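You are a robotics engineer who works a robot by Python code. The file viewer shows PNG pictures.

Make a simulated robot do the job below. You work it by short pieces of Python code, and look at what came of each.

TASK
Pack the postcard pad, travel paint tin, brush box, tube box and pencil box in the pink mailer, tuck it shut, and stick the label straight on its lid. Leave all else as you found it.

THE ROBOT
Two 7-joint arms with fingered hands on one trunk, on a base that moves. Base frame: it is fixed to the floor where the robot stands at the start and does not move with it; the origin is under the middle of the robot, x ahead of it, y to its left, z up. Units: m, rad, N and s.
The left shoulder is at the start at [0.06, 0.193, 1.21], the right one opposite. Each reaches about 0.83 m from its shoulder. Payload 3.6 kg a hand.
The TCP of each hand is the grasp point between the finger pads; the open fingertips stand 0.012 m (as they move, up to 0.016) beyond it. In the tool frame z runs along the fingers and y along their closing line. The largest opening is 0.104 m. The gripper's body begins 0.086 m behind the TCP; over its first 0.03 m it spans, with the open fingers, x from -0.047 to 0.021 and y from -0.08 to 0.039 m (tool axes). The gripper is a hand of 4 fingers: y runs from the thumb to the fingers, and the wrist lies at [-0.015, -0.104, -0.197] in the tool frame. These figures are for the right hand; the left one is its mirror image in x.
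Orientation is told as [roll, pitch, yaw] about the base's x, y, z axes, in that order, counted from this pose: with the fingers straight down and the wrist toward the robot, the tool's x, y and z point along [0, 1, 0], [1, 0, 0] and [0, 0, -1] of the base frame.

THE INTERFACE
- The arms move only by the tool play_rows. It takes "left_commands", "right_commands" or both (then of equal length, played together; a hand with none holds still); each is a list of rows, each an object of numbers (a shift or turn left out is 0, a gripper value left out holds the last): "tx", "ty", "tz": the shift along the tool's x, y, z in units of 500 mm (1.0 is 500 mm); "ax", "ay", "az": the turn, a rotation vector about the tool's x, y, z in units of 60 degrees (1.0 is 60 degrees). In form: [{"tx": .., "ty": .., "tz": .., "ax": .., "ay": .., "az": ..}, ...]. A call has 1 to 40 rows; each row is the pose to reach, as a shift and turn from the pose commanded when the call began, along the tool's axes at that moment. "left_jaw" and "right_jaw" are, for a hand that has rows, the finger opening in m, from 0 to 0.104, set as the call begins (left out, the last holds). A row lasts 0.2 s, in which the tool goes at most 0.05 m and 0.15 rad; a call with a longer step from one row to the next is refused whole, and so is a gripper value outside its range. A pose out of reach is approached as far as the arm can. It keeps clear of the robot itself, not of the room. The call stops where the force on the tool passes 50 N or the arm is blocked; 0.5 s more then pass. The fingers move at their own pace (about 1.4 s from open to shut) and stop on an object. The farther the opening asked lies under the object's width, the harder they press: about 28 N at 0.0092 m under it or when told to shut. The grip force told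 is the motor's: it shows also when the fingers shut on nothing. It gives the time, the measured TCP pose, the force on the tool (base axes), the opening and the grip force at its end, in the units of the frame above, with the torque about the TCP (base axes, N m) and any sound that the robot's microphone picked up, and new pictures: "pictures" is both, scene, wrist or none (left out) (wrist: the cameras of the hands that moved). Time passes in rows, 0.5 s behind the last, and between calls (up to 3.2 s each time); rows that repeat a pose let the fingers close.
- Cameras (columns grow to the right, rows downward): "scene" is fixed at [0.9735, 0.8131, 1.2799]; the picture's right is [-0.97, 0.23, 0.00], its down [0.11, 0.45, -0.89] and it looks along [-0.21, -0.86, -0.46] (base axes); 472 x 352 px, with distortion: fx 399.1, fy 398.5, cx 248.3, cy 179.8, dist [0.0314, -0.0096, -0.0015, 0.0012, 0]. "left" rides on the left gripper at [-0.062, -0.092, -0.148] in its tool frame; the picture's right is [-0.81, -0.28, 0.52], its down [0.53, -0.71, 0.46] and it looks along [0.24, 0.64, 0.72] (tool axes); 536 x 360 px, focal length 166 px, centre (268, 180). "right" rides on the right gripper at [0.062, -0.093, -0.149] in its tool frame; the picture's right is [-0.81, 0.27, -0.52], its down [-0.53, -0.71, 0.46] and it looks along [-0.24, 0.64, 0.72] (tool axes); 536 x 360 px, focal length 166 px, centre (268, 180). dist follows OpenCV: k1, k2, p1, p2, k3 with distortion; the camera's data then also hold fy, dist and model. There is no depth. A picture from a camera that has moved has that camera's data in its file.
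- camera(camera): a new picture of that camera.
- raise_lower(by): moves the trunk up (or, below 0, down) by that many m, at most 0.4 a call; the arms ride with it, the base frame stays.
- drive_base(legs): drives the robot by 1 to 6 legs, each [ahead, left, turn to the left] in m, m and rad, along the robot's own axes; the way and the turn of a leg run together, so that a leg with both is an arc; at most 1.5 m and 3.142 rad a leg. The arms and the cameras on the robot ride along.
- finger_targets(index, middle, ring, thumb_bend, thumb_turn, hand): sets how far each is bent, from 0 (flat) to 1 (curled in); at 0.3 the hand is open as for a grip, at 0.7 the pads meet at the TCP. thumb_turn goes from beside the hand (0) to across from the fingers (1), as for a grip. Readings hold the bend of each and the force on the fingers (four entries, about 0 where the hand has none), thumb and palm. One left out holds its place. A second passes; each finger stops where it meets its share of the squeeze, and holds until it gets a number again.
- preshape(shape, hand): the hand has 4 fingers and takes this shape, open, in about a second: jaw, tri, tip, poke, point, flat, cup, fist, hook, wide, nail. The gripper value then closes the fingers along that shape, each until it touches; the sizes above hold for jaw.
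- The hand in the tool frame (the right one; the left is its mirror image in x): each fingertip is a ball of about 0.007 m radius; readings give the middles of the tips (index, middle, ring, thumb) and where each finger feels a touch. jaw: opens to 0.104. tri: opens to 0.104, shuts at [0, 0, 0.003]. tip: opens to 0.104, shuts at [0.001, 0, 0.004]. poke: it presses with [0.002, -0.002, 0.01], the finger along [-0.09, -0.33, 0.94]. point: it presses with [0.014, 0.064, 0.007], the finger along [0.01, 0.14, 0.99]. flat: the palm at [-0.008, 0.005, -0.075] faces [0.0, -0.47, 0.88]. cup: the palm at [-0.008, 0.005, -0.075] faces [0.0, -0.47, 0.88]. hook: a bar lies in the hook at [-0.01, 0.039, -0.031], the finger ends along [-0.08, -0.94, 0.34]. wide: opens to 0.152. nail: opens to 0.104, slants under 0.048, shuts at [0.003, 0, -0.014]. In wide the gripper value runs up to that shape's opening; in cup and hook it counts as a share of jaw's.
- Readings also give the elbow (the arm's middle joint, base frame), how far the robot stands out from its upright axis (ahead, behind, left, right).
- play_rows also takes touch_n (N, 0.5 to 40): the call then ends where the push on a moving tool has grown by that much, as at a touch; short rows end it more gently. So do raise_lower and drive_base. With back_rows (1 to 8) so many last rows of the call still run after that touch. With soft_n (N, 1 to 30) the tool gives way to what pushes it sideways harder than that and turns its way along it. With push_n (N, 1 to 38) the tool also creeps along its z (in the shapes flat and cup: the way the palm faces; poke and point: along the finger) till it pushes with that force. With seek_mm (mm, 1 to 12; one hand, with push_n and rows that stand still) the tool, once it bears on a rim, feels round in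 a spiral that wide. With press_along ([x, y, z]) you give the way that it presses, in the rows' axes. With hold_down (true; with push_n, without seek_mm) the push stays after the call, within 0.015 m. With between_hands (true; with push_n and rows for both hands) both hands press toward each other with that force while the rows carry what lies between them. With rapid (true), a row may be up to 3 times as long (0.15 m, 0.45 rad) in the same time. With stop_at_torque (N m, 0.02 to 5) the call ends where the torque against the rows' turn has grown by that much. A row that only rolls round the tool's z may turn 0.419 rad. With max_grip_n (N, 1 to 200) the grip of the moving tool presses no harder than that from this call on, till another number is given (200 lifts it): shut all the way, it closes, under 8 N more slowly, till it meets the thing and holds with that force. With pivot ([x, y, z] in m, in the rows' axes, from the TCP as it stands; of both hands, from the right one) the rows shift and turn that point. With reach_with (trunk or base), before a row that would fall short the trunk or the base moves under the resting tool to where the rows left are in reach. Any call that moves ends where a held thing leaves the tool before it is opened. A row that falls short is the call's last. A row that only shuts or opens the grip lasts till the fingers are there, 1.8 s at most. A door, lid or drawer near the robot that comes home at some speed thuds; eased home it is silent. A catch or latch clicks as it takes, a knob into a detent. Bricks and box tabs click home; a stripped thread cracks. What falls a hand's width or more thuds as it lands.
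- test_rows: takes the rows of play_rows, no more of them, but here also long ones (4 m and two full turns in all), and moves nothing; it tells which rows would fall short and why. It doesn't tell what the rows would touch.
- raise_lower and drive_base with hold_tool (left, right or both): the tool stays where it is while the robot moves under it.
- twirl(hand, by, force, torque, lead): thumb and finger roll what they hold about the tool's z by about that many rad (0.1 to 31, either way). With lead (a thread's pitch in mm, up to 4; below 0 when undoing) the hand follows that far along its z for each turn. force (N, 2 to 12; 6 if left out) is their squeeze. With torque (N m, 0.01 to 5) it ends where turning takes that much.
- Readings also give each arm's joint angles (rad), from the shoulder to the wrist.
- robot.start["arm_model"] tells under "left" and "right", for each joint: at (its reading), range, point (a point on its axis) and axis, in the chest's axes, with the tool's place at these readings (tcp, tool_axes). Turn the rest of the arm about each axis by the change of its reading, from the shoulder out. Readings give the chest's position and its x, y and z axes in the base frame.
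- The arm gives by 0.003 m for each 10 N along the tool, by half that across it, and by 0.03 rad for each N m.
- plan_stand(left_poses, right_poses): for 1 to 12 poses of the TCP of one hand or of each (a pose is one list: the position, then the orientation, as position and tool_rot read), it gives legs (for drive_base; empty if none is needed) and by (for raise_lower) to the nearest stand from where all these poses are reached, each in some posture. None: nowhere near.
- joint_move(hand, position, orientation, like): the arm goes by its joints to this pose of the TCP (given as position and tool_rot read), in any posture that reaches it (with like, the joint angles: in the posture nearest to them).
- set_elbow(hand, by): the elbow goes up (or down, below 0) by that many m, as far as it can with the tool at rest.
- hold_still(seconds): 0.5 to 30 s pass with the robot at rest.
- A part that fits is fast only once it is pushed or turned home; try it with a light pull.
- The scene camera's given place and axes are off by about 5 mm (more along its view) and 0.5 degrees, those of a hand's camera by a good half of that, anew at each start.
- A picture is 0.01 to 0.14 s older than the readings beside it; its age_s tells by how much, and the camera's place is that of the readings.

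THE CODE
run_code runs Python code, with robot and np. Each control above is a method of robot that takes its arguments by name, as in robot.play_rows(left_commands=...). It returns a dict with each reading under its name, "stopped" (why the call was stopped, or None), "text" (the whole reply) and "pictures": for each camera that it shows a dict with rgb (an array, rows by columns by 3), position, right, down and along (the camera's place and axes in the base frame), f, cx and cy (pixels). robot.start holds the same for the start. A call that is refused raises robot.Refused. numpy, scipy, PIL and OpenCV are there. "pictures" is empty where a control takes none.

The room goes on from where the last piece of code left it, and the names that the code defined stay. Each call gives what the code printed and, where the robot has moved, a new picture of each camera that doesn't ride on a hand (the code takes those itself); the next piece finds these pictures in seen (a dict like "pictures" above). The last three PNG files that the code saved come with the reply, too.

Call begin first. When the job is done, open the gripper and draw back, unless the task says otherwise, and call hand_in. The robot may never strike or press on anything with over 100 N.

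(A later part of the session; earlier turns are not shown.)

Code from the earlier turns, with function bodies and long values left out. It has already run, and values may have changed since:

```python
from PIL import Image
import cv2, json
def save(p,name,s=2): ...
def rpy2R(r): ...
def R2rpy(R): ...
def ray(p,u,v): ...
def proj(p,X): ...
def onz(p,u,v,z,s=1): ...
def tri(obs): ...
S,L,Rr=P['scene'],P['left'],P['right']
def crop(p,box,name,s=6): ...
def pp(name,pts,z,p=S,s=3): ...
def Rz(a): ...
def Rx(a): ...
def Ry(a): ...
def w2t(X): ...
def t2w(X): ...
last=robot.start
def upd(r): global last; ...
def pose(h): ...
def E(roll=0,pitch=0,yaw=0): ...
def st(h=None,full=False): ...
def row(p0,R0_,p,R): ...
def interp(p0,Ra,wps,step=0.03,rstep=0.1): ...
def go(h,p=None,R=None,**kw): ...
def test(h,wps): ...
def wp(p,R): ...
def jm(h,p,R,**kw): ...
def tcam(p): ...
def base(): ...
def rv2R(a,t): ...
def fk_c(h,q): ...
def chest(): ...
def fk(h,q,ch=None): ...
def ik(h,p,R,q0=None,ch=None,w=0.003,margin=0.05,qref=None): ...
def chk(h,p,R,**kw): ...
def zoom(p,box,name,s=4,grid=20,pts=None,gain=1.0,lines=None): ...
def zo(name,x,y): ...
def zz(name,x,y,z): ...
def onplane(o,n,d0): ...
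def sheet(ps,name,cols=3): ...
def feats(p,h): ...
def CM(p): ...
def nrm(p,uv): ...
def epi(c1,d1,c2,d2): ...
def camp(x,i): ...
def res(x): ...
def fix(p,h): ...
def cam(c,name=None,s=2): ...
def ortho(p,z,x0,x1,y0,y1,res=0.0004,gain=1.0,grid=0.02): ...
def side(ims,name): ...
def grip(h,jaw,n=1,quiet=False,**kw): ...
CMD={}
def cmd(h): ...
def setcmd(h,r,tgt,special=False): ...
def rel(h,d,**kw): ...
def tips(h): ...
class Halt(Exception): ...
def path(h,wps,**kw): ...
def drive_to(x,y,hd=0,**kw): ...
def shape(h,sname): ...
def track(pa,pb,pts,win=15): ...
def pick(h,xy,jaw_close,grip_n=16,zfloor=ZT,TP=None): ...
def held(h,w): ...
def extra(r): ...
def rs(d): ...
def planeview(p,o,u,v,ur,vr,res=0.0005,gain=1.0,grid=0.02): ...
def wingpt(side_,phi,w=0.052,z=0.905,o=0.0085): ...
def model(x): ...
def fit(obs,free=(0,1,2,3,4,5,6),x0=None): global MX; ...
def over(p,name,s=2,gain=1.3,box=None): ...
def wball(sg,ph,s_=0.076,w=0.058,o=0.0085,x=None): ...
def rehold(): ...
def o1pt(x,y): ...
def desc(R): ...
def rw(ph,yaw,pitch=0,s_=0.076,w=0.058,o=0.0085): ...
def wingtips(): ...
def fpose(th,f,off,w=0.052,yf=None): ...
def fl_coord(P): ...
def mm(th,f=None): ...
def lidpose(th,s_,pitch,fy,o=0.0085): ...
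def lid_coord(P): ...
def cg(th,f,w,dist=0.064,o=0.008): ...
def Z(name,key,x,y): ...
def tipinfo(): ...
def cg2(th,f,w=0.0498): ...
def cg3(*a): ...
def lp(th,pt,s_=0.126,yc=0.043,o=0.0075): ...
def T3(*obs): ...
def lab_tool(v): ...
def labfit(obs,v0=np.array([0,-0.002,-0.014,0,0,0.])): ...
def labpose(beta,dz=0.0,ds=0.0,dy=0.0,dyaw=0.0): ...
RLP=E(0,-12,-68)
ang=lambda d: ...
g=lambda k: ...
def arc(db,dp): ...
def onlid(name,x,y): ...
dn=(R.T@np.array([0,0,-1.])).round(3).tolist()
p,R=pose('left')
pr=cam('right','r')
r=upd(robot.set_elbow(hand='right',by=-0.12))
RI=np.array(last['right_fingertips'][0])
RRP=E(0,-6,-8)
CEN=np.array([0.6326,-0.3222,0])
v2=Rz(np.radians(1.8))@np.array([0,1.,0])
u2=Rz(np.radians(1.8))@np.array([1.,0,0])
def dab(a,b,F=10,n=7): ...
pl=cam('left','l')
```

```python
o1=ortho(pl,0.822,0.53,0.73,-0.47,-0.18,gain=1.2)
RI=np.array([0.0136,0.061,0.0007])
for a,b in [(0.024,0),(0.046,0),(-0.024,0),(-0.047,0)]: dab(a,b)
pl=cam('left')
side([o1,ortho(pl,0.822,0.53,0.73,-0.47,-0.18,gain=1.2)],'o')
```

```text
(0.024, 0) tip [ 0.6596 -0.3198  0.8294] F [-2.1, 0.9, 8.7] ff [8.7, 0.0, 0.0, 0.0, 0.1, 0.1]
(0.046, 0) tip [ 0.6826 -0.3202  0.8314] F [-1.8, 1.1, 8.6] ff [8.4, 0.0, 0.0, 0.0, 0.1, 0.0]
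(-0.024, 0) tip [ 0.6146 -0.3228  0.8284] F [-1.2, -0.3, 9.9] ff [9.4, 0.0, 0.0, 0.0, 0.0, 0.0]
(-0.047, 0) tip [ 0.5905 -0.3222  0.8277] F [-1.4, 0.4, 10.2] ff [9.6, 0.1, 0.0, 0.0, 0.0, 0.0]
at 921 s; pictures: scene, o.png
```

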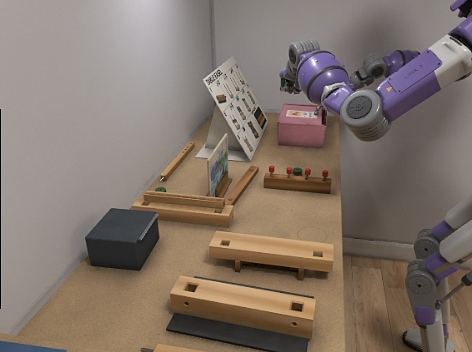

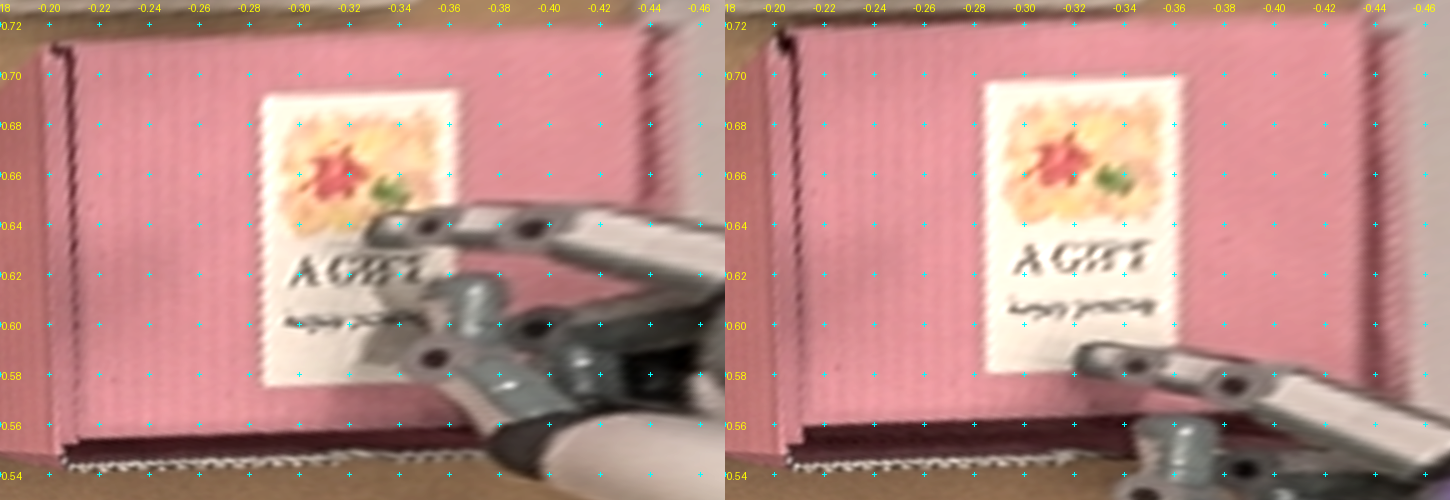

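```python
go('right',[0.56,-0.40,0.90],E(0,-25,0))
pl=cam('left'); zoom(pl,(270,110,410,240),'a',s=7,gain=1.3,grid=10)
pr=cam('right','r')
ps=cam('scene'); zoom(ps,(265,90,345,160),'s',s=10,gain=1.2,grid=10)
```

```text
right p [ 0.5601 -0.4003  0.8989] rpy [  0.2 -24.8  -0.4] F [-0.2 -0.2 -0.1] M [-0.03 -0.03  0.  ] open 0.0963 gf 0.1 ff [0.1, 0.0, 0.1, 0.0, 0.1, 0.1]
at 923 s; pictures: scene, a.png, r.png, s.png
```

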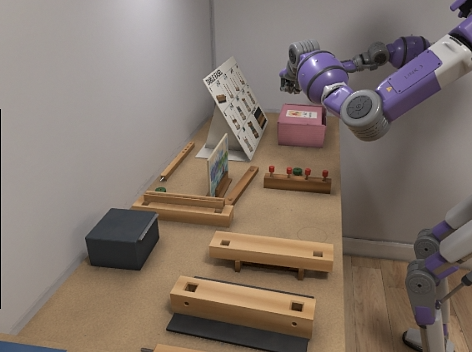

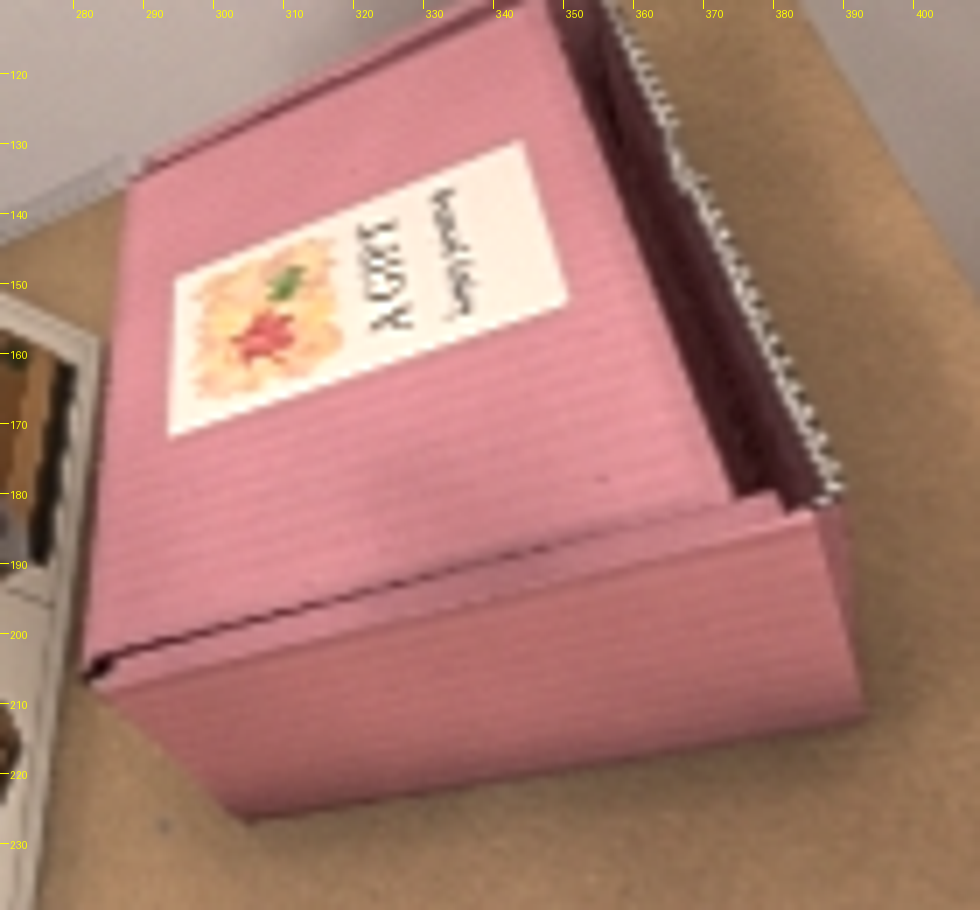

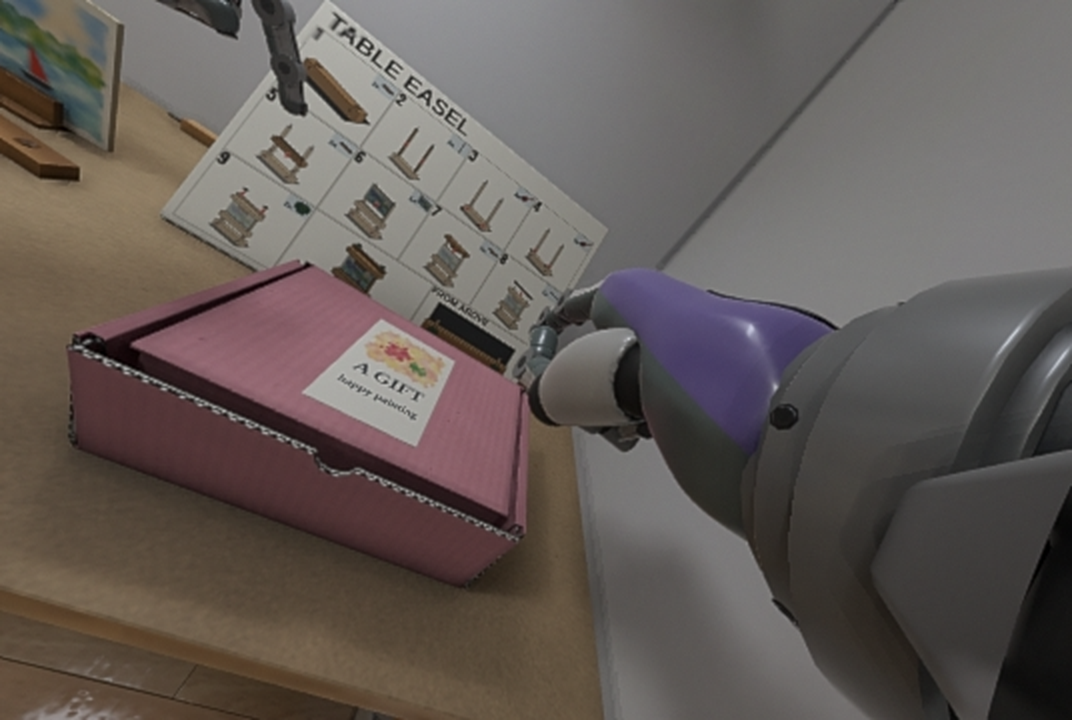

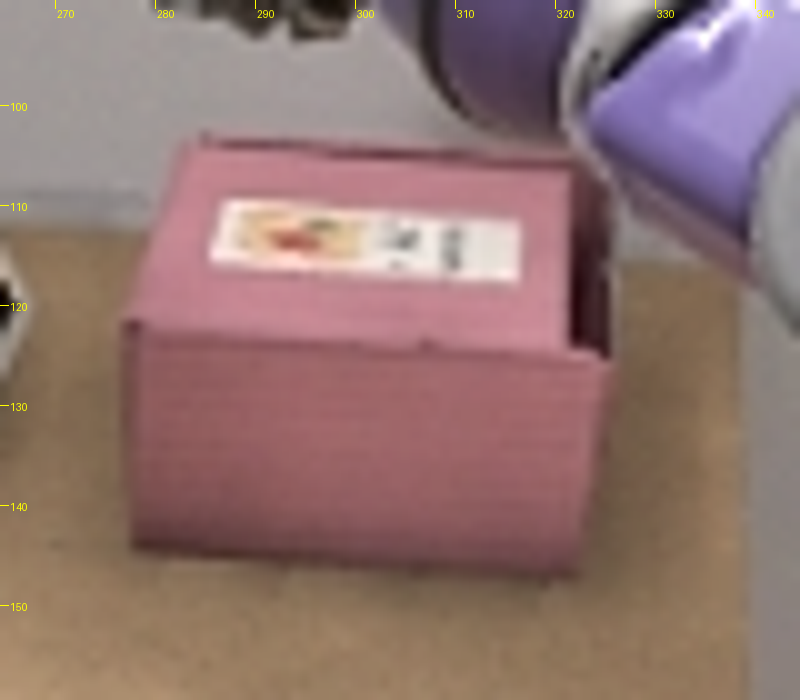

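```python
zoom(pr,(25,120,175,235),'b',s=7,gain=2.0,grid=10)
zoom(pr,(215,175,285,300),'c',s=7,gain=2.0,grid=10)
R2=lambda u,v:(pr,u,v,2)
Aa=lambda x,y:Z('a','',x,y)[1:]
for k,o in dict(hL=[Aa(84,668),R2(308,264)],sideBack=[Aa(103,695),R2(297,261)],lidL=[Aa(735,497),R2(130,346)],frontTopL=[Aa(838,495),R2(71,346)],frontBotL=[Aa(866,715),R2(75,445)],
                labNL=[Aa(570,301),R2(303,392)],labNR=[Aa(523,140),R2(417,446)],labFL=[Aa(168,438),R2(382,319)],labFR=[Aa(176,277),R2(455,362)]).items(): print(k,tri(o))
print('sideFrontTop',onz(*Aa(812,516)[:3],0.823,7),'backBot',onz(*Aa(248,825)[:3],0.74,7))
```

```text
hL (array([ 0.7149, -0.2022,  0.8245]), array([0.0008, 0.0008]))
sideBack (array([ 0.7103, -0.1946,  0.8227]), array([0.0004, 0.0004]))
lidL (array([ 0.5594, -0.2125,  0.82  ]), array([0.0004, 0.0004]))
frontTopL (array([ 0.5431, -0.2046,  0.8235]), array([0.0002, 0.0002]))
frontBotL (array([ 0.5491, -0.2016,  0.7424]), array([0.0002, 0.0002]))
labNL (array([ 0.5808, -0.2853,  0.8217]), array([0.0002, 0.0002]))
labNR (array([ 0.5831, -0.3613,  0.8213]), array([0.0008, 0.0008]))
labFL (array([ 0.696 , -0.2817,  0.8243]), array([0.0007, 0.0007]))
labFR (array([ 0.697 , -0.3581,  0.8247]), array([0.0001, 0.0001]))
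sideFrontTop [ 0.5484 -0.2016  0.823 ] backBot [ 0.7076 -0.1952  0.74  ]
at 923 s; pictures: b.png, c.png
```

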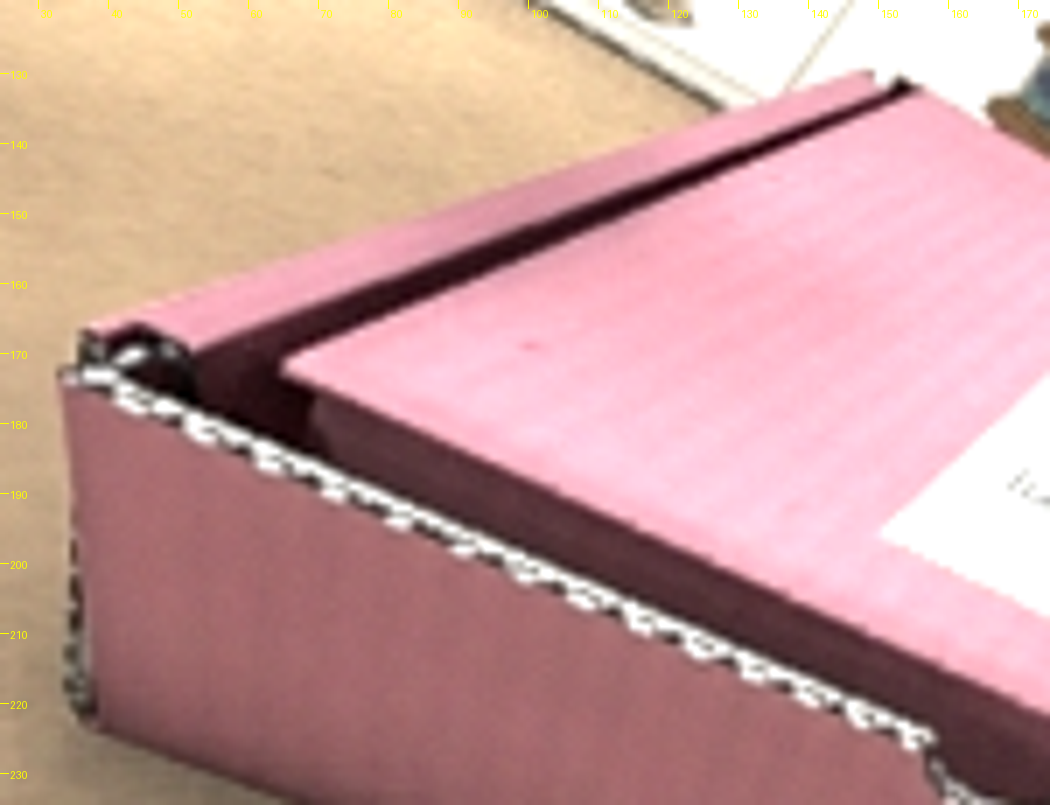

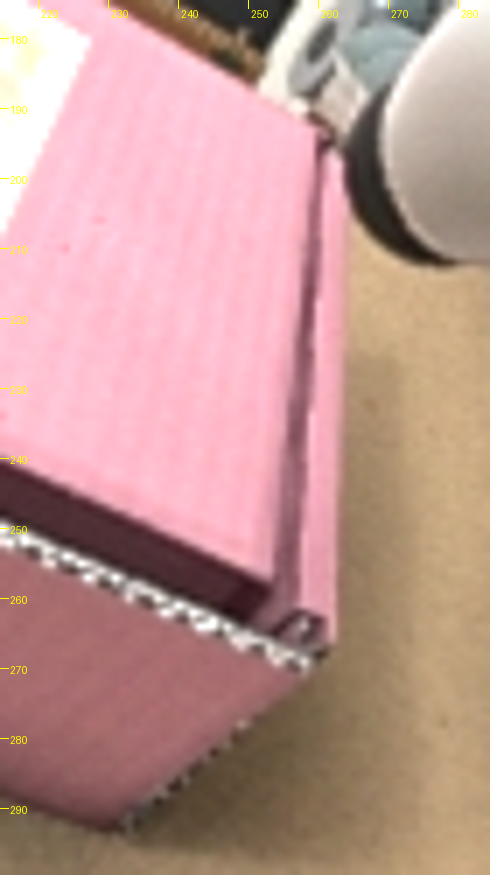

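```python
CEN=np.array([0.6392,-0.3216,0]); RRP=E(0,-4,-8)
def dab(a,b,F=10,n=7,back=0.0035):
    P=CEN+a*u2+b*v2; P[2]=0.8243-0.029*(0.716-P[0])+0.0075
    path('right',[(P+[0,0,0.009]-RRP@RI,RRP),(P+[0,0,0.001]-RRP@RI,RRP)],step=0.012,quiet=True,hold=2)
    p,R=pose('right'); dn=(R.T@np.array([0,0,-1.])).round(3).tolist()
    rows=[row(p,R,p-u2*back*min(1,(i+1)/4),R) for i in range(n)]
    r=upd(robot.play_rows(right_commands=rows,push_n=F,press_along=dn)); extra(r)
    print((a,b),'tip',tips('right')[0].round(4),'F',last['right_force'],'ff',last['right_finger forces'][0])
    if r['stopped']: raise Halt(r['stopped'])
    CMD.pop('right',None); p,R=pose('right')
    go('right',p+[0,0,0.016],R,step=0.008,quiet=True,hold=0); CMD.pop('right',None)
go('right',CEN+[0,0,0.87]-RRP@RI,RRP)
for a,b in [(0,0.027),(0.024,0.027),(0.047,0.028),(-0.024,0.027),(-0.047,0.028)]: dab(a,b)
pl=cam('left'); o1=ortho(pl,0.822,0.53,0.73,-0.47,-0.18,gain=1.2)
for a,b in [(0,-0.027),(0.024,-0.027),(0.047,-0.028),(-0.024,-0.027),(-0.047,-0.028)]: dab(a,b)
go('right',[0.56,-0.40,0.90],E(0,-25,0))
pl=cam('left'); pr=cam('right','r')
side([o1,ortho(pl,0.822,0.53,0.73,-0.47,-0.18,gain=1.2)],'o')
```

```text
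right p [ 0.5773 -0.3272  0.8682] rpy [-0.1 -4.1 -8.2] F [-0.4 -0.8 -0.4] M [ 0.   -0.01  0.  ] open 0.0963 gf 0.1 ff [0.0, 0.0, 0.0, 0.0, 0.0, 0.0]
(0, 0.027) tip [ 0.6414 -0.295   0.829 ] F [-0.6, -0.4, 9.8] ff 9.4
(0.024, 0.027) tip [ 0.6631 -0.2926  0.8282] F [-0.5, 0.3, 8.6] ff 8.9
(0.047, 0.028) tip [ 0.6893 -0.2902  0.8299] F [-2.2, -0.3, 10.2] ff 10.0
(-0.024, 0.027) tip [ 0.6156 -0.2941  0.8285] F [0.0, 0.0, 8.7] ff 8.9
(-0.047, 0.028) tip [ 0.5919 -0.2935  0.8288] F [-0.3, 1.6, 10.0] ff 10.1
(0, -0.027) tip [ 0.6407 -0.3474  0.8286] F [-0.3, -0.2, 8.4] ff 8.4
(0.024, -0.027) tip [ 0.6658 -0.3477  0.8286] F [0.2, 0.4, 9.1] ff 9.1
(0.047, -0.028) tip [ 0.6901 -0.3483  0.8293] F [-1.9, -0.4, 9.1] ff 8.6
(-0.024, -0.027) tip [ 0.6171 -0.3487  0.8276] F [-1.3, 0.9, 10.0] ff 10.1
(-0.047, -0.028) tip [ 0.5951 -0.3521  0.8251] F [-1.5, 0.0, 9.7] ff 9.8
right p [ 0.5607 -0.4006  0.9007] rpy [  0.1 -24.9   0.1] F [ 1.3 -0.6  0.1] M [0.   0.   0.03] open 0.0001 gf 0.1 ff [0.0, 0.1, 0.0, 0.0, 0.0, 0.0]
at 970 s; pictures: scene, r.png, o.png
```

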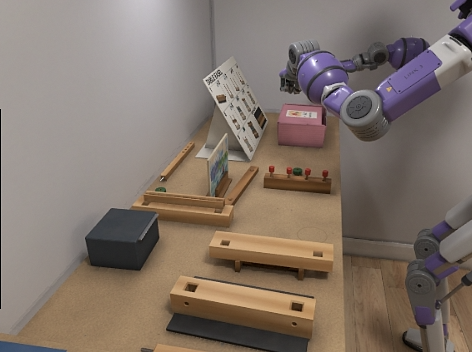

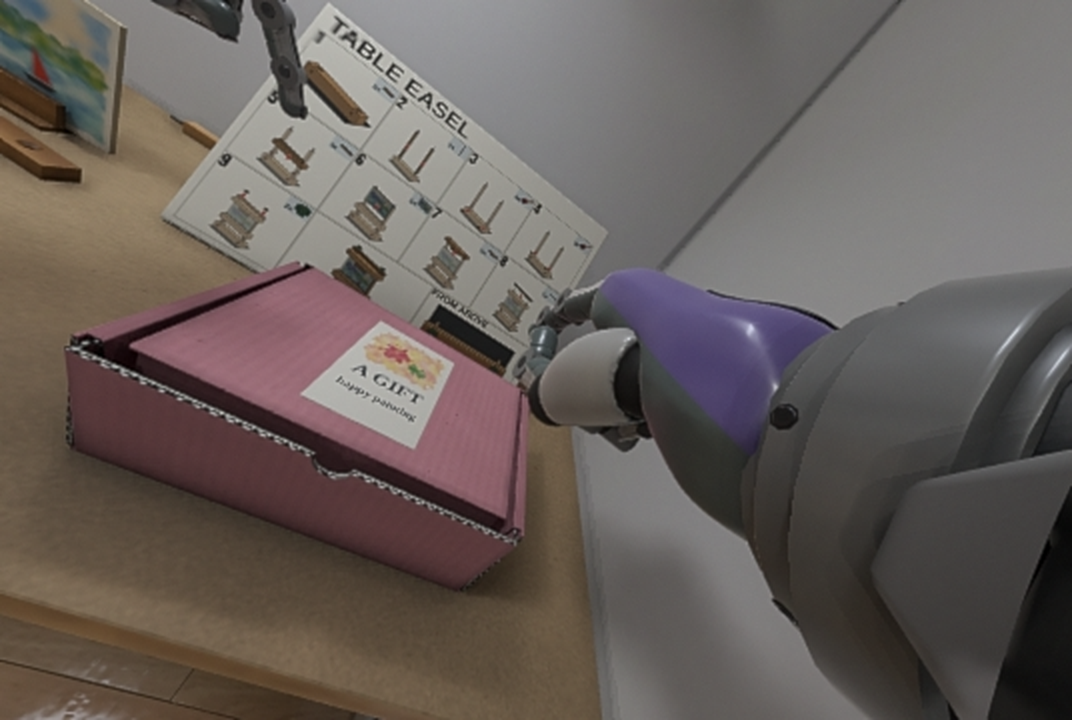

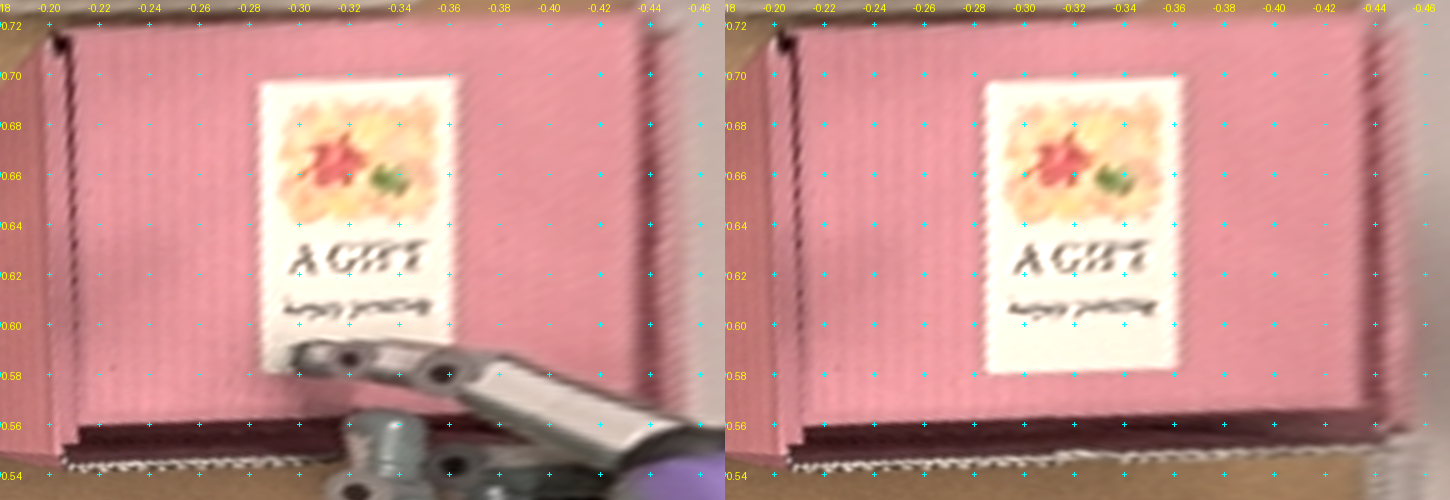

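```python
LI=np.array(last['left_fingertips'][0]); RI=np.array(last['right_fingertips'][0])
RL2=E(0,-4,-62); RR2=E(0,-25,-5)
PL=np.array([0.7305,-0.262,0.815]); PR=np.array([0.5325,-0.269,0.813])
chk('left',PL-RL2@LI,RL2); chk('right',PR-RR2@RI,RR2)
path('left',[(PL+[0.004,0,0.05]-RL2@LI,RL2)])
go('left',PL-RL2@LI,RL2,touch_n=2.5,step=0.006)
path('right',[(PR+[-0.004,0,0.07]-RR2@RI,RR2)])
go('right',PR-RR2@RI,RR2,touch_n=2.5,step=0.008)
print(tips('left').round(4),tips('right').round(4))
pl=cam('left','l'); pr=cam('right','r')
```

```text
left [ 0.713 -0.2    0.811] [  0.  -4. -62.] q [ 1.32  0.03 -0.78  0.85  0.81 -0.87 -0.33] err 0.000 0.000 elbow [0.465 0.112 1.028]
right [ 0.474 -0.278  0.787] [ -0. -25.  -5.] q [ 0.09  0.5  -0.18  2.07  0.12 -0.55  0.32] err 0.000 0.000 elbow [ 0.007 -0.289  0.938]
left p [ 0.7179 -0.2005  0.8594] rpy [  0.2  -4.  -62.4] F [ 0.4 -0.2  0.8] M [-0.02  0.   -0.02] open 0.0961 gf 0.0 ff [0.0, 0.0, 0.0, 0.0, 0.0, 0.0]
left p [ 0.7121 -0.2023  0.8117] rpy [  0.1  -4.  -62.4] F [ 0.6 -0.2  1.3] M [-0.01 -0.04  0.01] open 0.0961 gf 0.1 ff [0.0, 0.0, 0.0, 0.0, 0.1, 0.1]
right p [ 0.4718 -0.2786  0.8575] rpy [  0.2 -24.9  -4.9] F [ 1.3  0.  -0.2] M [-0.    0.03  0.02] open 0.0001 gf 0.1 ff [0.0, 0.0, 0.0, 0.0, 0.0, 0.1]
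right p [ 0.4722 -0.2766  0.7856] rpy [  0.1 -24.8  -4.8] F [ 0.4  0.2 -0.9] M [0.03 0.03 0.  ] open 0.0001 gf 0.0 ff [0.1, 0.0, 0.1, 0.0, 0.0, 0.0]
[[ 0.7293 -0.2639  0.8161]
 [ 0.7156 -0.1881  0.8696]
 [ 0.7283 -0.1775  0.8736]
 [ 0.7111 -0.2361  0.8405]] [[ 0.5309 -0.2671  0.8117]
 [ 0.4413 -0.2844  0.8344]
 [ 0.4348 -0.2988  0.8389]
 [ 0.4905 -0.2602  0.8234]]
at 979 s; pictures: scene, l.png, r.png
```

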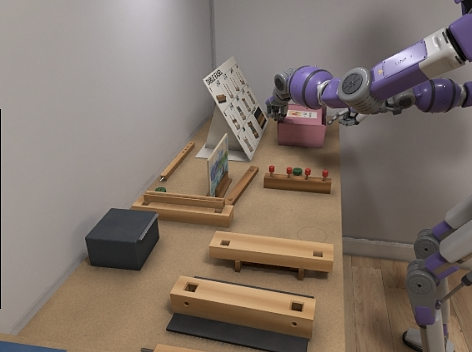

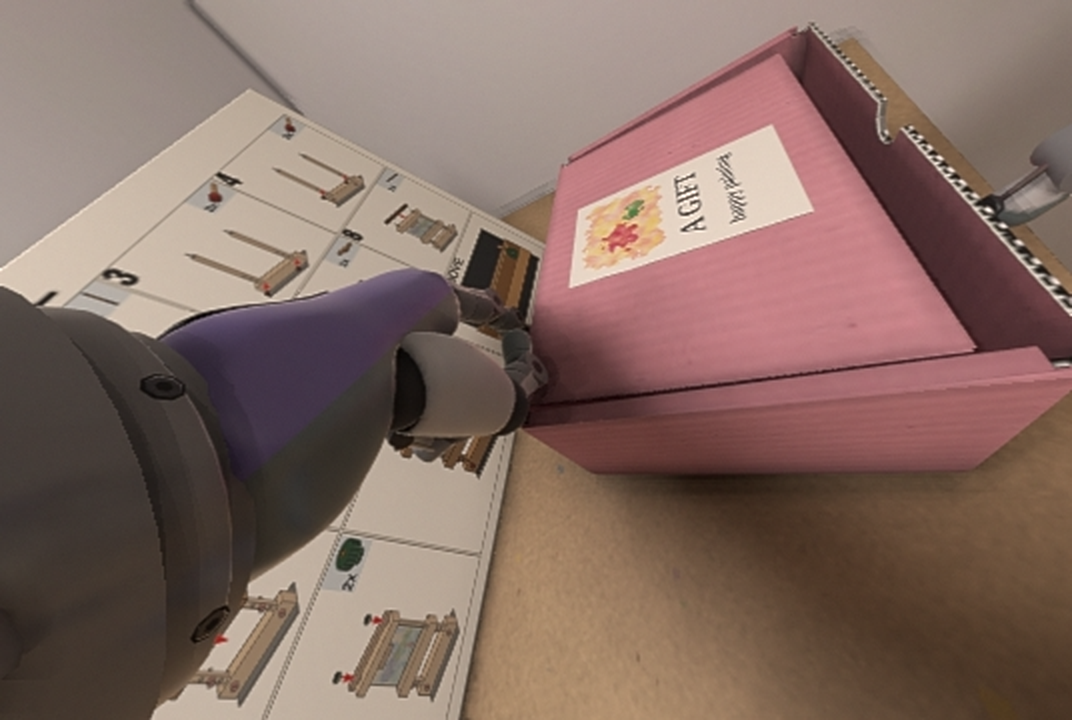

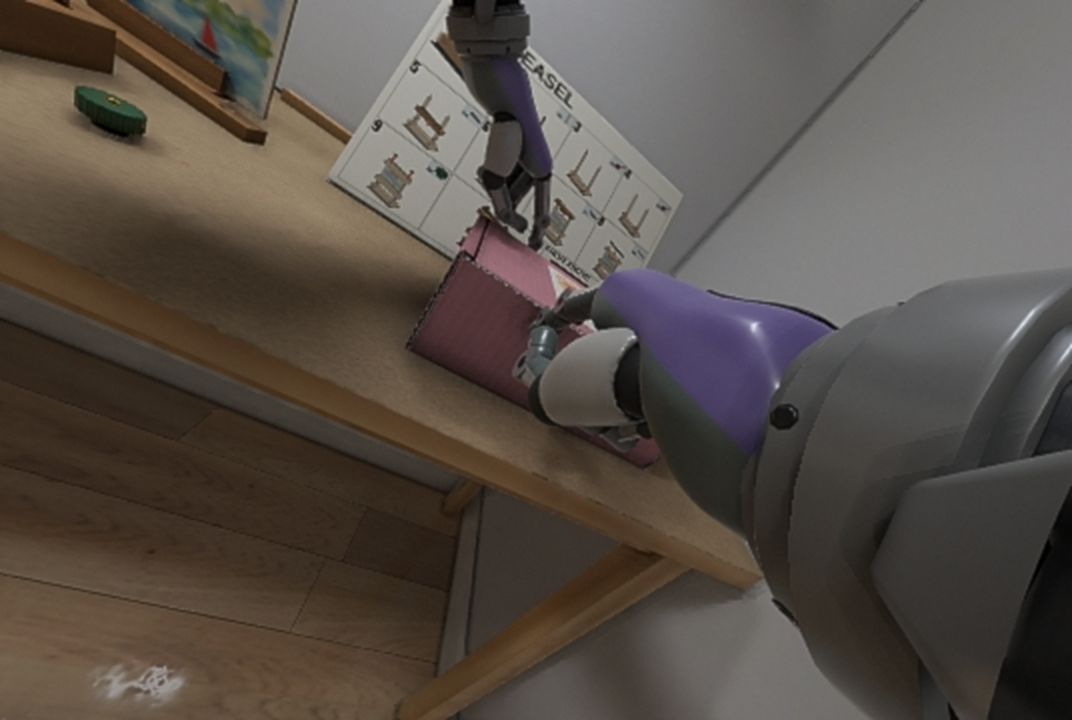

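```python
def both(dl,dr,n=8,**kw):
    pl_,Rl_=cmd('left'); pr_,Rr2=cmd('right')
    L=[row(pl_,Rl_,pl_+np.array(dl)*min(1,(i+1)/n),Rl_) for i in range(n+2)]
    Rr=[row(pr_,Rr2,pr_+np.array(dr)*min(1,(i+1)/n),Rr2) for i in range(n+2)]
    r=upd(robot.play_rows(left_commands=L,right_commands=Rr,**kw)); extra(r); CMD.clear(); st('left'); st('right')
    print('tips',tips('left')[0].round(4),tips('right')[0].round(4)); return r
both(-0.008*u2,0.009*u2,touch_n=6)
pl=cam('left','l0')
both(-0.004*u2,0.004*u2,n=5,touch_n=5)
pl=cam('left','l')
```

```text
left p [ 0.706  -0.2015  0.8112] rpy [  0.1  -4.1 -62. ] F [ 4.3  0.1 -1.2] M [0.   0.07 0.21] open 0.0001 gf 0.0 ff [3.7, 0.0, 0.0, 0.1, 0.1, 0.0]
right p [ 0.4807 -0.277   0.7872] rpy [  0.  -24.8  -4.8] F [-5.3 -0.3  0. ] M [ 0.02 -0.08  0.01] open 0.0962 gf 0.1 ff [5.2, 0.1, 0.0, 0.0, 0.0, 0.0]
tips [ 0.7246 -0.2634  0.8155] [ 0.5363 -0.2677  0.8112]
left p [ 0.7026 -0.2018  0.8113] rpy [ -0.1  -4.2 -61.9] F [3.7 0.5 1. ] M [-0.09  0.03  0.26] open 0.0001 gf 0.1 ff [3.9, 0.0, 0.0, 0.0, 0.0, 0.0]
right p [ 0.4845 -0.2769  0.7845] rpy [  0.  -24.6  -4.7] F [-5.7 -0.4 -1.4] M [-0.01 -0.03 -0.01] open 0.0002 gf 0.0 ff [5.2, 0.1, 0.0, 0.0, 0.0, 0.1]
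tips [ 0.7201 -0.2646  0.8161] [ 0.5421 -0.2683  0.8105]
at 984 s; pictures: scene, l0.png, l.png
```

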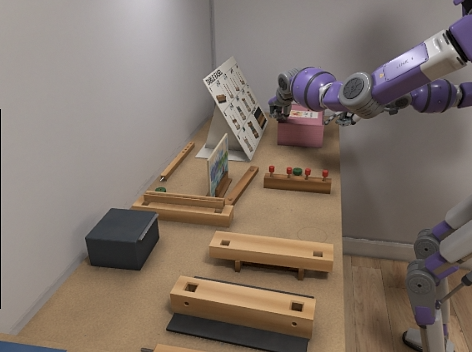

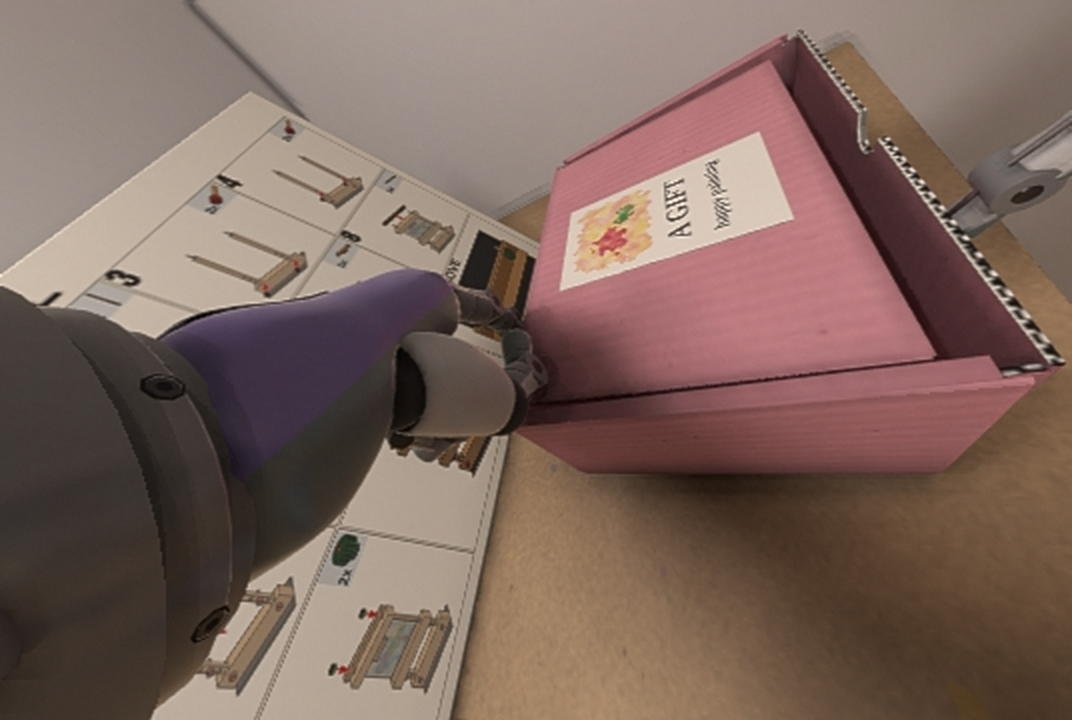

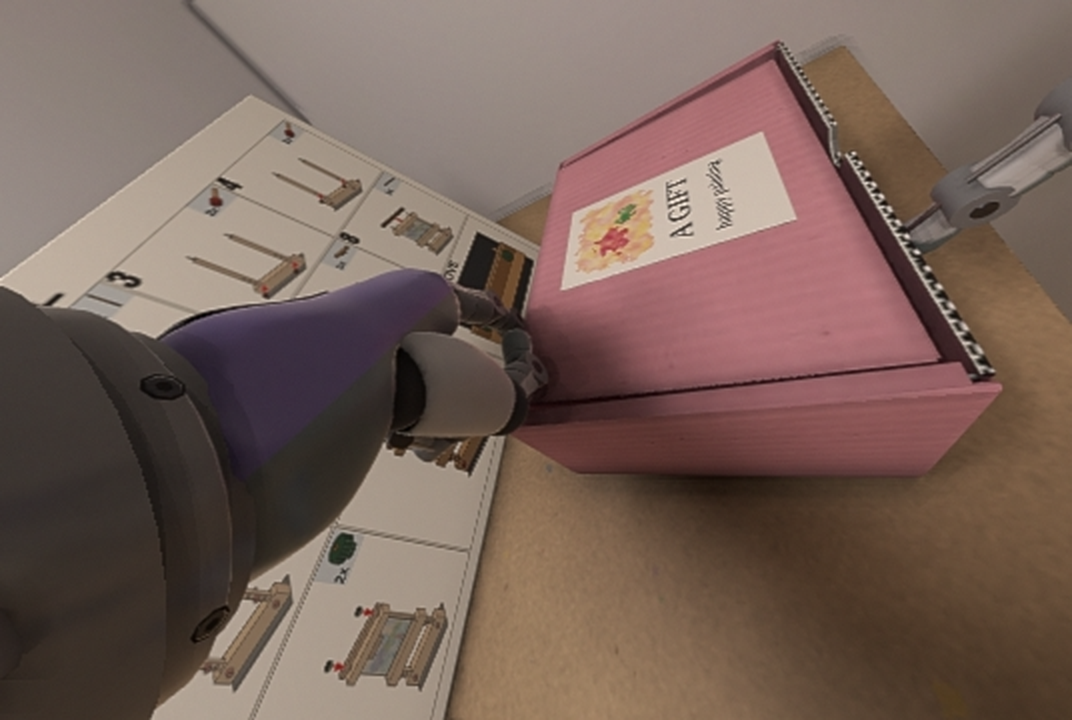

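```python
both(-0.0025*u2,0.0015*u2,n=4,touch_n=4)
pl=cam('left','l0')
both(0.014*u2,-0.016*u2,n=10)
upd(robot.hold_still(seconds=3))
pl=cam('left','l')
```

```text
left p [ 0.6998 -0.2014  0.8126] rpy [  0.   -4.1 -61.9] F [ 5.6 -1.7 -0.2] M [-0.01  0.09  0.35] open 0.0961 gf 0.1 ff [5.5, 0.0, 0.0, 0.0, 0.1, 0.0]
right p [ 0.4871 -0.2763  0.7856] rpy [  0.1 -24.6  -4.7] F [-5.5  0.2 -1.2] M [-0.02 -0.08  0.06] open 0.096 gf 0.1 ff [5.5, 0.0, 0.0, 0.0, 0.0, 0.0]
tips [ 0.7172 -0.2621  0.8178] [ 0.5447 -0.2677  0.8116]
left p [ 0.7113 -0.2013  0.8117] rpy [ -0.1  -4.  -62.2] F [ 0.7 -0.5 -0.2] M [-0.01  0.02  0.01] open 0.0 gf 0.1 ff [0.0, 0.0, 0.0, 0.0, 0.0, 0.2]
right p [ 0.4715 -0.2786  0.7873] rpy [  0.1 -24.7  -5. ] F [0.5 0.3 0.4] M [-0.02 -0.01  0.01] open 0.096 gf 0.1 ff [0.1, 0.0, 0.1, 0.1, 0.1, 0.0]
tips [ 0.7285 -0.2637  0.8158] [ 0.5291 -0.2702  0.8134]
at 991 s; pictures: scene, l0.png, l.png
```

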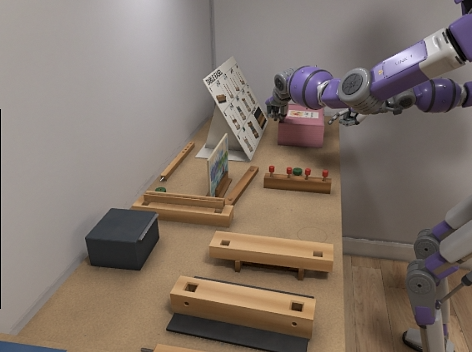

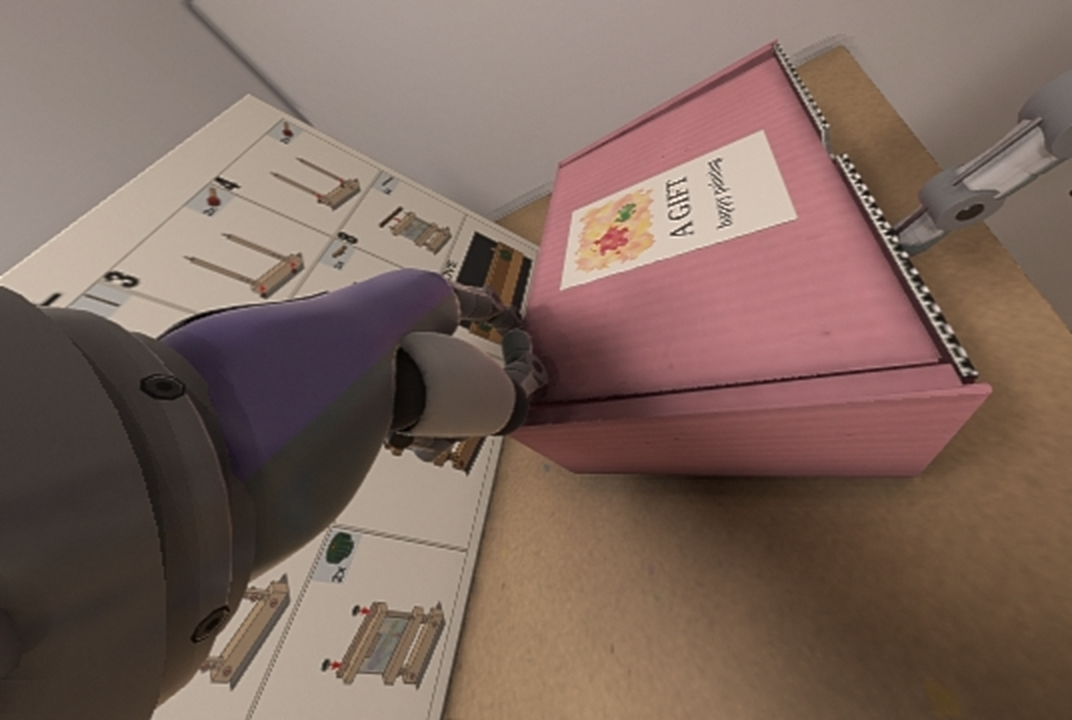

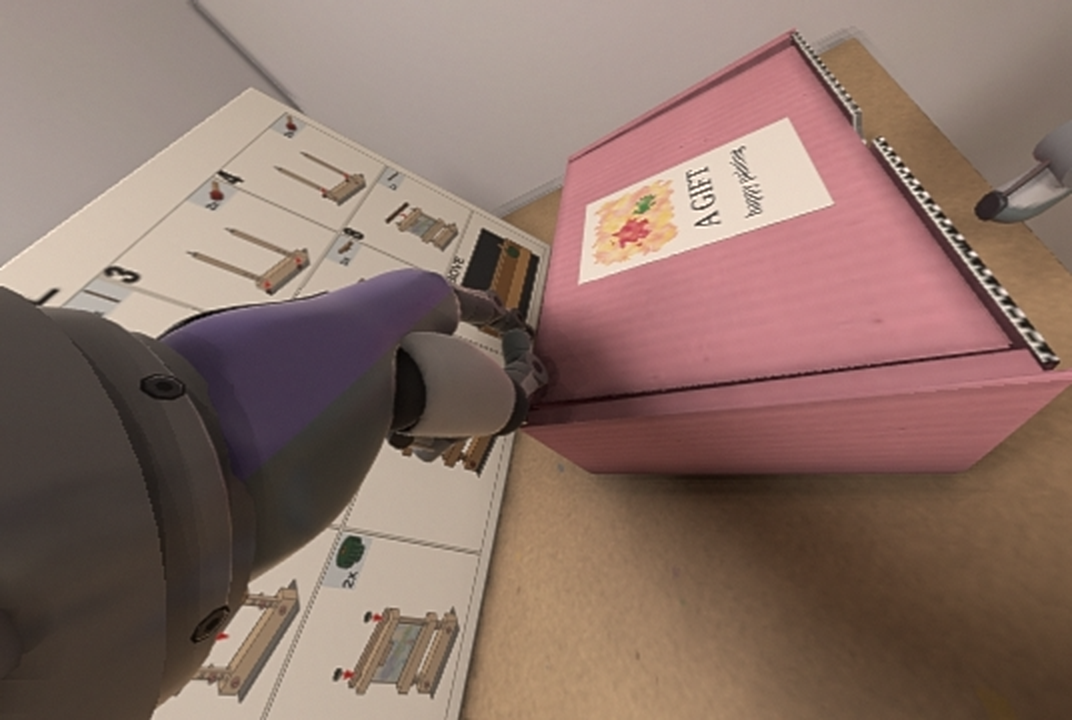

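```python
p,R=pose('left'); path('left',[(p+[0.003,0,0.05],R),([0.69,-0.16,0.90],E(0,-10,-66))],step=0.015)
p,R=pose('right'); go('right',p+[-0.005,0,0.07],R)
CEN=np.array([0.632,-0.322,0]); RI=np.array(last['right_fingertips'][0])
P=CEN-0.01*u2; P[2]=0.8216+0.0075
path('right',[(P+[0,0,0.03]-RRP@RI,RRP),(P+[0,0,0.002]-RRP@RI,RRP)],step=0.012,hold=2)
p,R=pose('right'); dn=(R.T@np.array([0,0,-1.])).round(3).tolist()
r=upd(robot.play_rows(right_commands=[{}]*8,push_n=2,press_along=dn)); st('right'); t0=tips('right')[0]
pa=cam('left')
p,R=pose('right')
r=upd(robot.play_rows(right_commands=[row(p,R,p-v2*0.008*min(1,(i+1)/8),R) for i in range(10)],push_n=2,press_along=dn)); extra(r); st('right'); print('finger moved',(tips('right')[0]-t0).round(4))
pb=cam('left')
CMD.clear(); p,R=pose('right'); go('right',p+[0,0,0.03],R,step=0.008)
oa=ortho(pa,0.822,0.53,0.73,-0.47,-0.18,gain=1.2); ob=ortho(pb,0.822,0.53,0.73,-0.47,-0.18,gain=1.2)
side([oa,ob],'o')
ga,gb=[np.asarray(o.convert('L'),np.float32) for o in (ortho(pa,0.822,0.53,0.73,-0.47,-0.18,grid=5),ortho(pb,0.822,0.53,0.73,-0.47,-0.18,grid=5))]
def shift(r0,r1,c0,c1):
    w=np.eye(2,3,dtype=np.float32); cc,w=cv2.findTransformECC(ga[r0:r1,c0:c1],gb[r0:r1,c0:c1],w,cv2.MOTION_TRANSLATION); return (w[:,2]*0.4).round(2),round(cc,3)
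print('label shift mm',shift(70,220,240,480),'box corner shift mm',shift(400,490,40,160),'box back corner',shift(20,120,30,130))
```

```text
left p [ 0.6913 -0.1591  0.8989] rpy [  0.   -9.7 -66. ] F [-0.3 -0.3 -0.6] M [ 0.   -0.01  0.01] open 0.0 gf 0.0 ff [0.1, 0.1, 0.0, 0.1, 0.0, 0.0]
right p [ 0.4658 -0.2783  0.8565] rpy [  0.1 -24.7  -5. ] F [-1.2 -0.3  0.5] M [ 0.03 -0.03  0.04] open 0.096 gf 0.1 ff [0.1, 0.1, 0.0, 0.0, 0.0, 0.0]
right p [ 0.5595 -0.3269  0.8261] rpy [ 0.1 -4.1 -8.2] F [-0.4 -0.8  0.4] M [0.   0.01 0.01] open 0.096 gf 0.1 ff [0.0, 0.1, 0.0, 0.0, 0.0, 0.0]
right p [ 0.559  -0.3268  0.8242] rpy [ 0.1 -4.5 -8. ] F [-0.3 -0.8  3.2] M [ 0.01 -0.19 -0.03] open 0.0003 gf 0.1 ff [2.5, 0.0, 0.0, 0.0, 0.1, 0.0]
right p [ 0.5596 -0.3361  0.8247] rpy [-0.1 -4.4 -8. ] F [0.1 1.4 0.6] M [-0.01 -0.1   0.04] open 0.0962 gf 0.1 ff [1.2, 0.0, 0.1, 0.0, 0.1, 0.0]
finger moved [ 0.0008 -0.0094  0.0003]
right p [ 0.5588 -0.3349  0.8529] rpy [ 0.  -4.2 -8.2] F [-1.1  0.2  0. ] M [-0.01 -0.02  0.  ] open 0.0962 gf 0.1 ff [0.0, 0.0, 0.0, 0.0, 0.1, 0.0]
label shift mm (array([ 0.13, -0.02], dtype=float32), 0.993) box corner shift mm (array([0.08, 0.05], dtype=float32), 0.989) box back corner (array([0.09, 0.01], dtype=float32), 0.989)
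at 1003 s; pictures: scene, o.png
```

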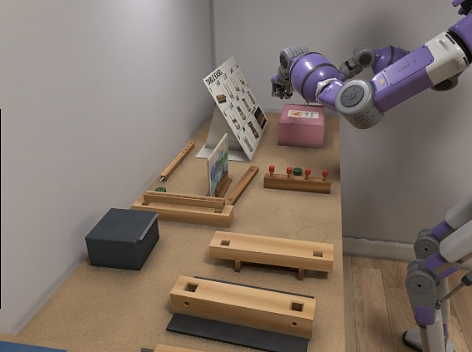

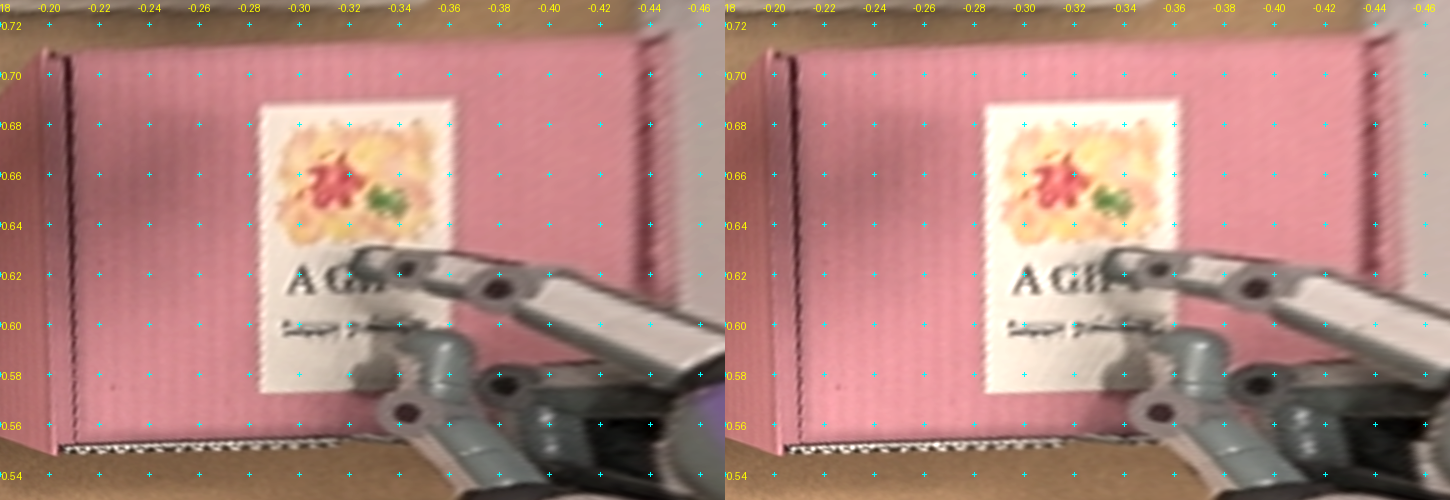

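```python
go('right',[0.60,-0.39,0.95],E(0,-15,-5))
go('left',[0.66,-0.05,0.97],E(0,-20,-50))
shape('right','jaw'); shape('left','jaw'); CMD.clear()
pr=cam('right','r'); o=ortho(pr,0.822,0.53,0.73,-0.47,-0.18,gain=1.5); o.save('o.png')
go('left',[0.66,0.08,0.98],E(0,-28,-29))
go('right',[0.56,-0.30,0.99],E(0,-30,-15))
drive_to(-0.05,0.08,-17)
upd(robot.hold_still(seconds=10))
ps=cam('scene')
side([Image.fromarray(S['rgb']).resize((944,704),Image.BICUBIC),Image.fromarray(ps['rgb']).resize((944,704),Image.BICUBIC)],'cmp')
```

```text
right p [ 0.6013 -0.3883  0.9493] rpy [ -0.  -15.   -5.1] F [-0.3  0.3 -0.6] M [ 0.02 -0.01  0.01] open 0.0962 gf 0.0 ff [0.1, 0.0, 0.0, 0.0, 0.0, 0.0]
left p [ 0.6578 -0.0488  0.9704] rpy [ -0.2 -20.2 -49.5] F [0.1 0.2 0.2] M [0.03 0.03 0.01] open 0.0 gf 0.0 ff [0.0, 0.1, 0.0, 0.0, 0.0, 0.0]
jaw 0.0973 [[0.0065, 0.0596, 0.0023], [-0.0103, 0.0591, 0.0037], [-0.028, 0.0588, 0.0], [-0.0006, -0.0585, 0.0003]] [0.3, 0.3, 0.3, 0.35, 0.97]
jaw 0.0969 [[-0.0054, 0.0584, 0.003], [0.0111, 0.0594, 0.0041], [0.0285, 0.06, 0.0003], [0.0002, -0.06, 0.002]] [0.31, 0.3, 0.3, 0.33, 0.97]
left p [0.6627 0.0804 0.9797] rpy [  0.3 -28.3 -29.1] F [-0.1  0.  -0.7] M [-0.02 -0.04  0.01] open 0.0969 gf 0.0 ff [0.0, 0.1, 0.0, 0.0, 0.0, 0.0]
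right p [ 0.5585 -0.3002  0.9914] rpy [  0.2 -29.9 -15. ] F [0.  0.2 0.6] M [0.01 0.05 0.03] open 0.0973 gf 0.0 ff [0.0, 0.0, 0.0, 0.1, 0.1, 0.0]
left p [0.5017 0.1212 0.9807] rpy [  0.3 -28.2 -29.2] F [-1.  -0.  -0.3] M [-0.   -0.02 -0.04] open 0.0969 gf 0.1 ff [0.0, 0.0, 0.0, 0.0, 0.1, 0.1]
   q [0.541, 0.74, -0.161, 2.286, 0.417, -1.033, 0.45] elbow [0.177 0.425 0.979] tips [[-0.0054, 0.0584, 0.003], [0.0111, 0.0594, 0.0041], [0.0285, 0.06, 0.0003], [0.0002, -0.06, 0.002]] bend [0.31, 0.3, 0.3, 0.33, 0.97]
right p [ 0.3978 -0.2558  0.9918] rpy [  0.2 -29.9 -14.8] F [-0.2  0.  -0.8] M [0.04 0.02 0.02] open 0.0973 gf 0.1 ff [0.1, 0.0, 0.1, 0.0, 0.0, 0.0]
   q [0.648, 0.602, -0.29, 2.313, 0.124, -1.225, 0.602] elbow [-0.021 -0.314  0.96 ] tips [[0.0065, 0.0596, 0.0023], [-0.0103, 0.0591, 0.0037], [-0.028, 0.0588, 0.0], [-0.0006, -0.0585, 0.0003]] bend [0.3, 0.3, 0.3, 0.35, 0.97]
base [-0.0485  0.0735] -17.096735926497765 trunk [-0.439, 0.097] chest [-0.0115  0.0651  1.2159] out [0.589, 0.26, 0.476, 0.435]
at 1027 s; pictures: scene, r.png, o.png, cmp.png
```

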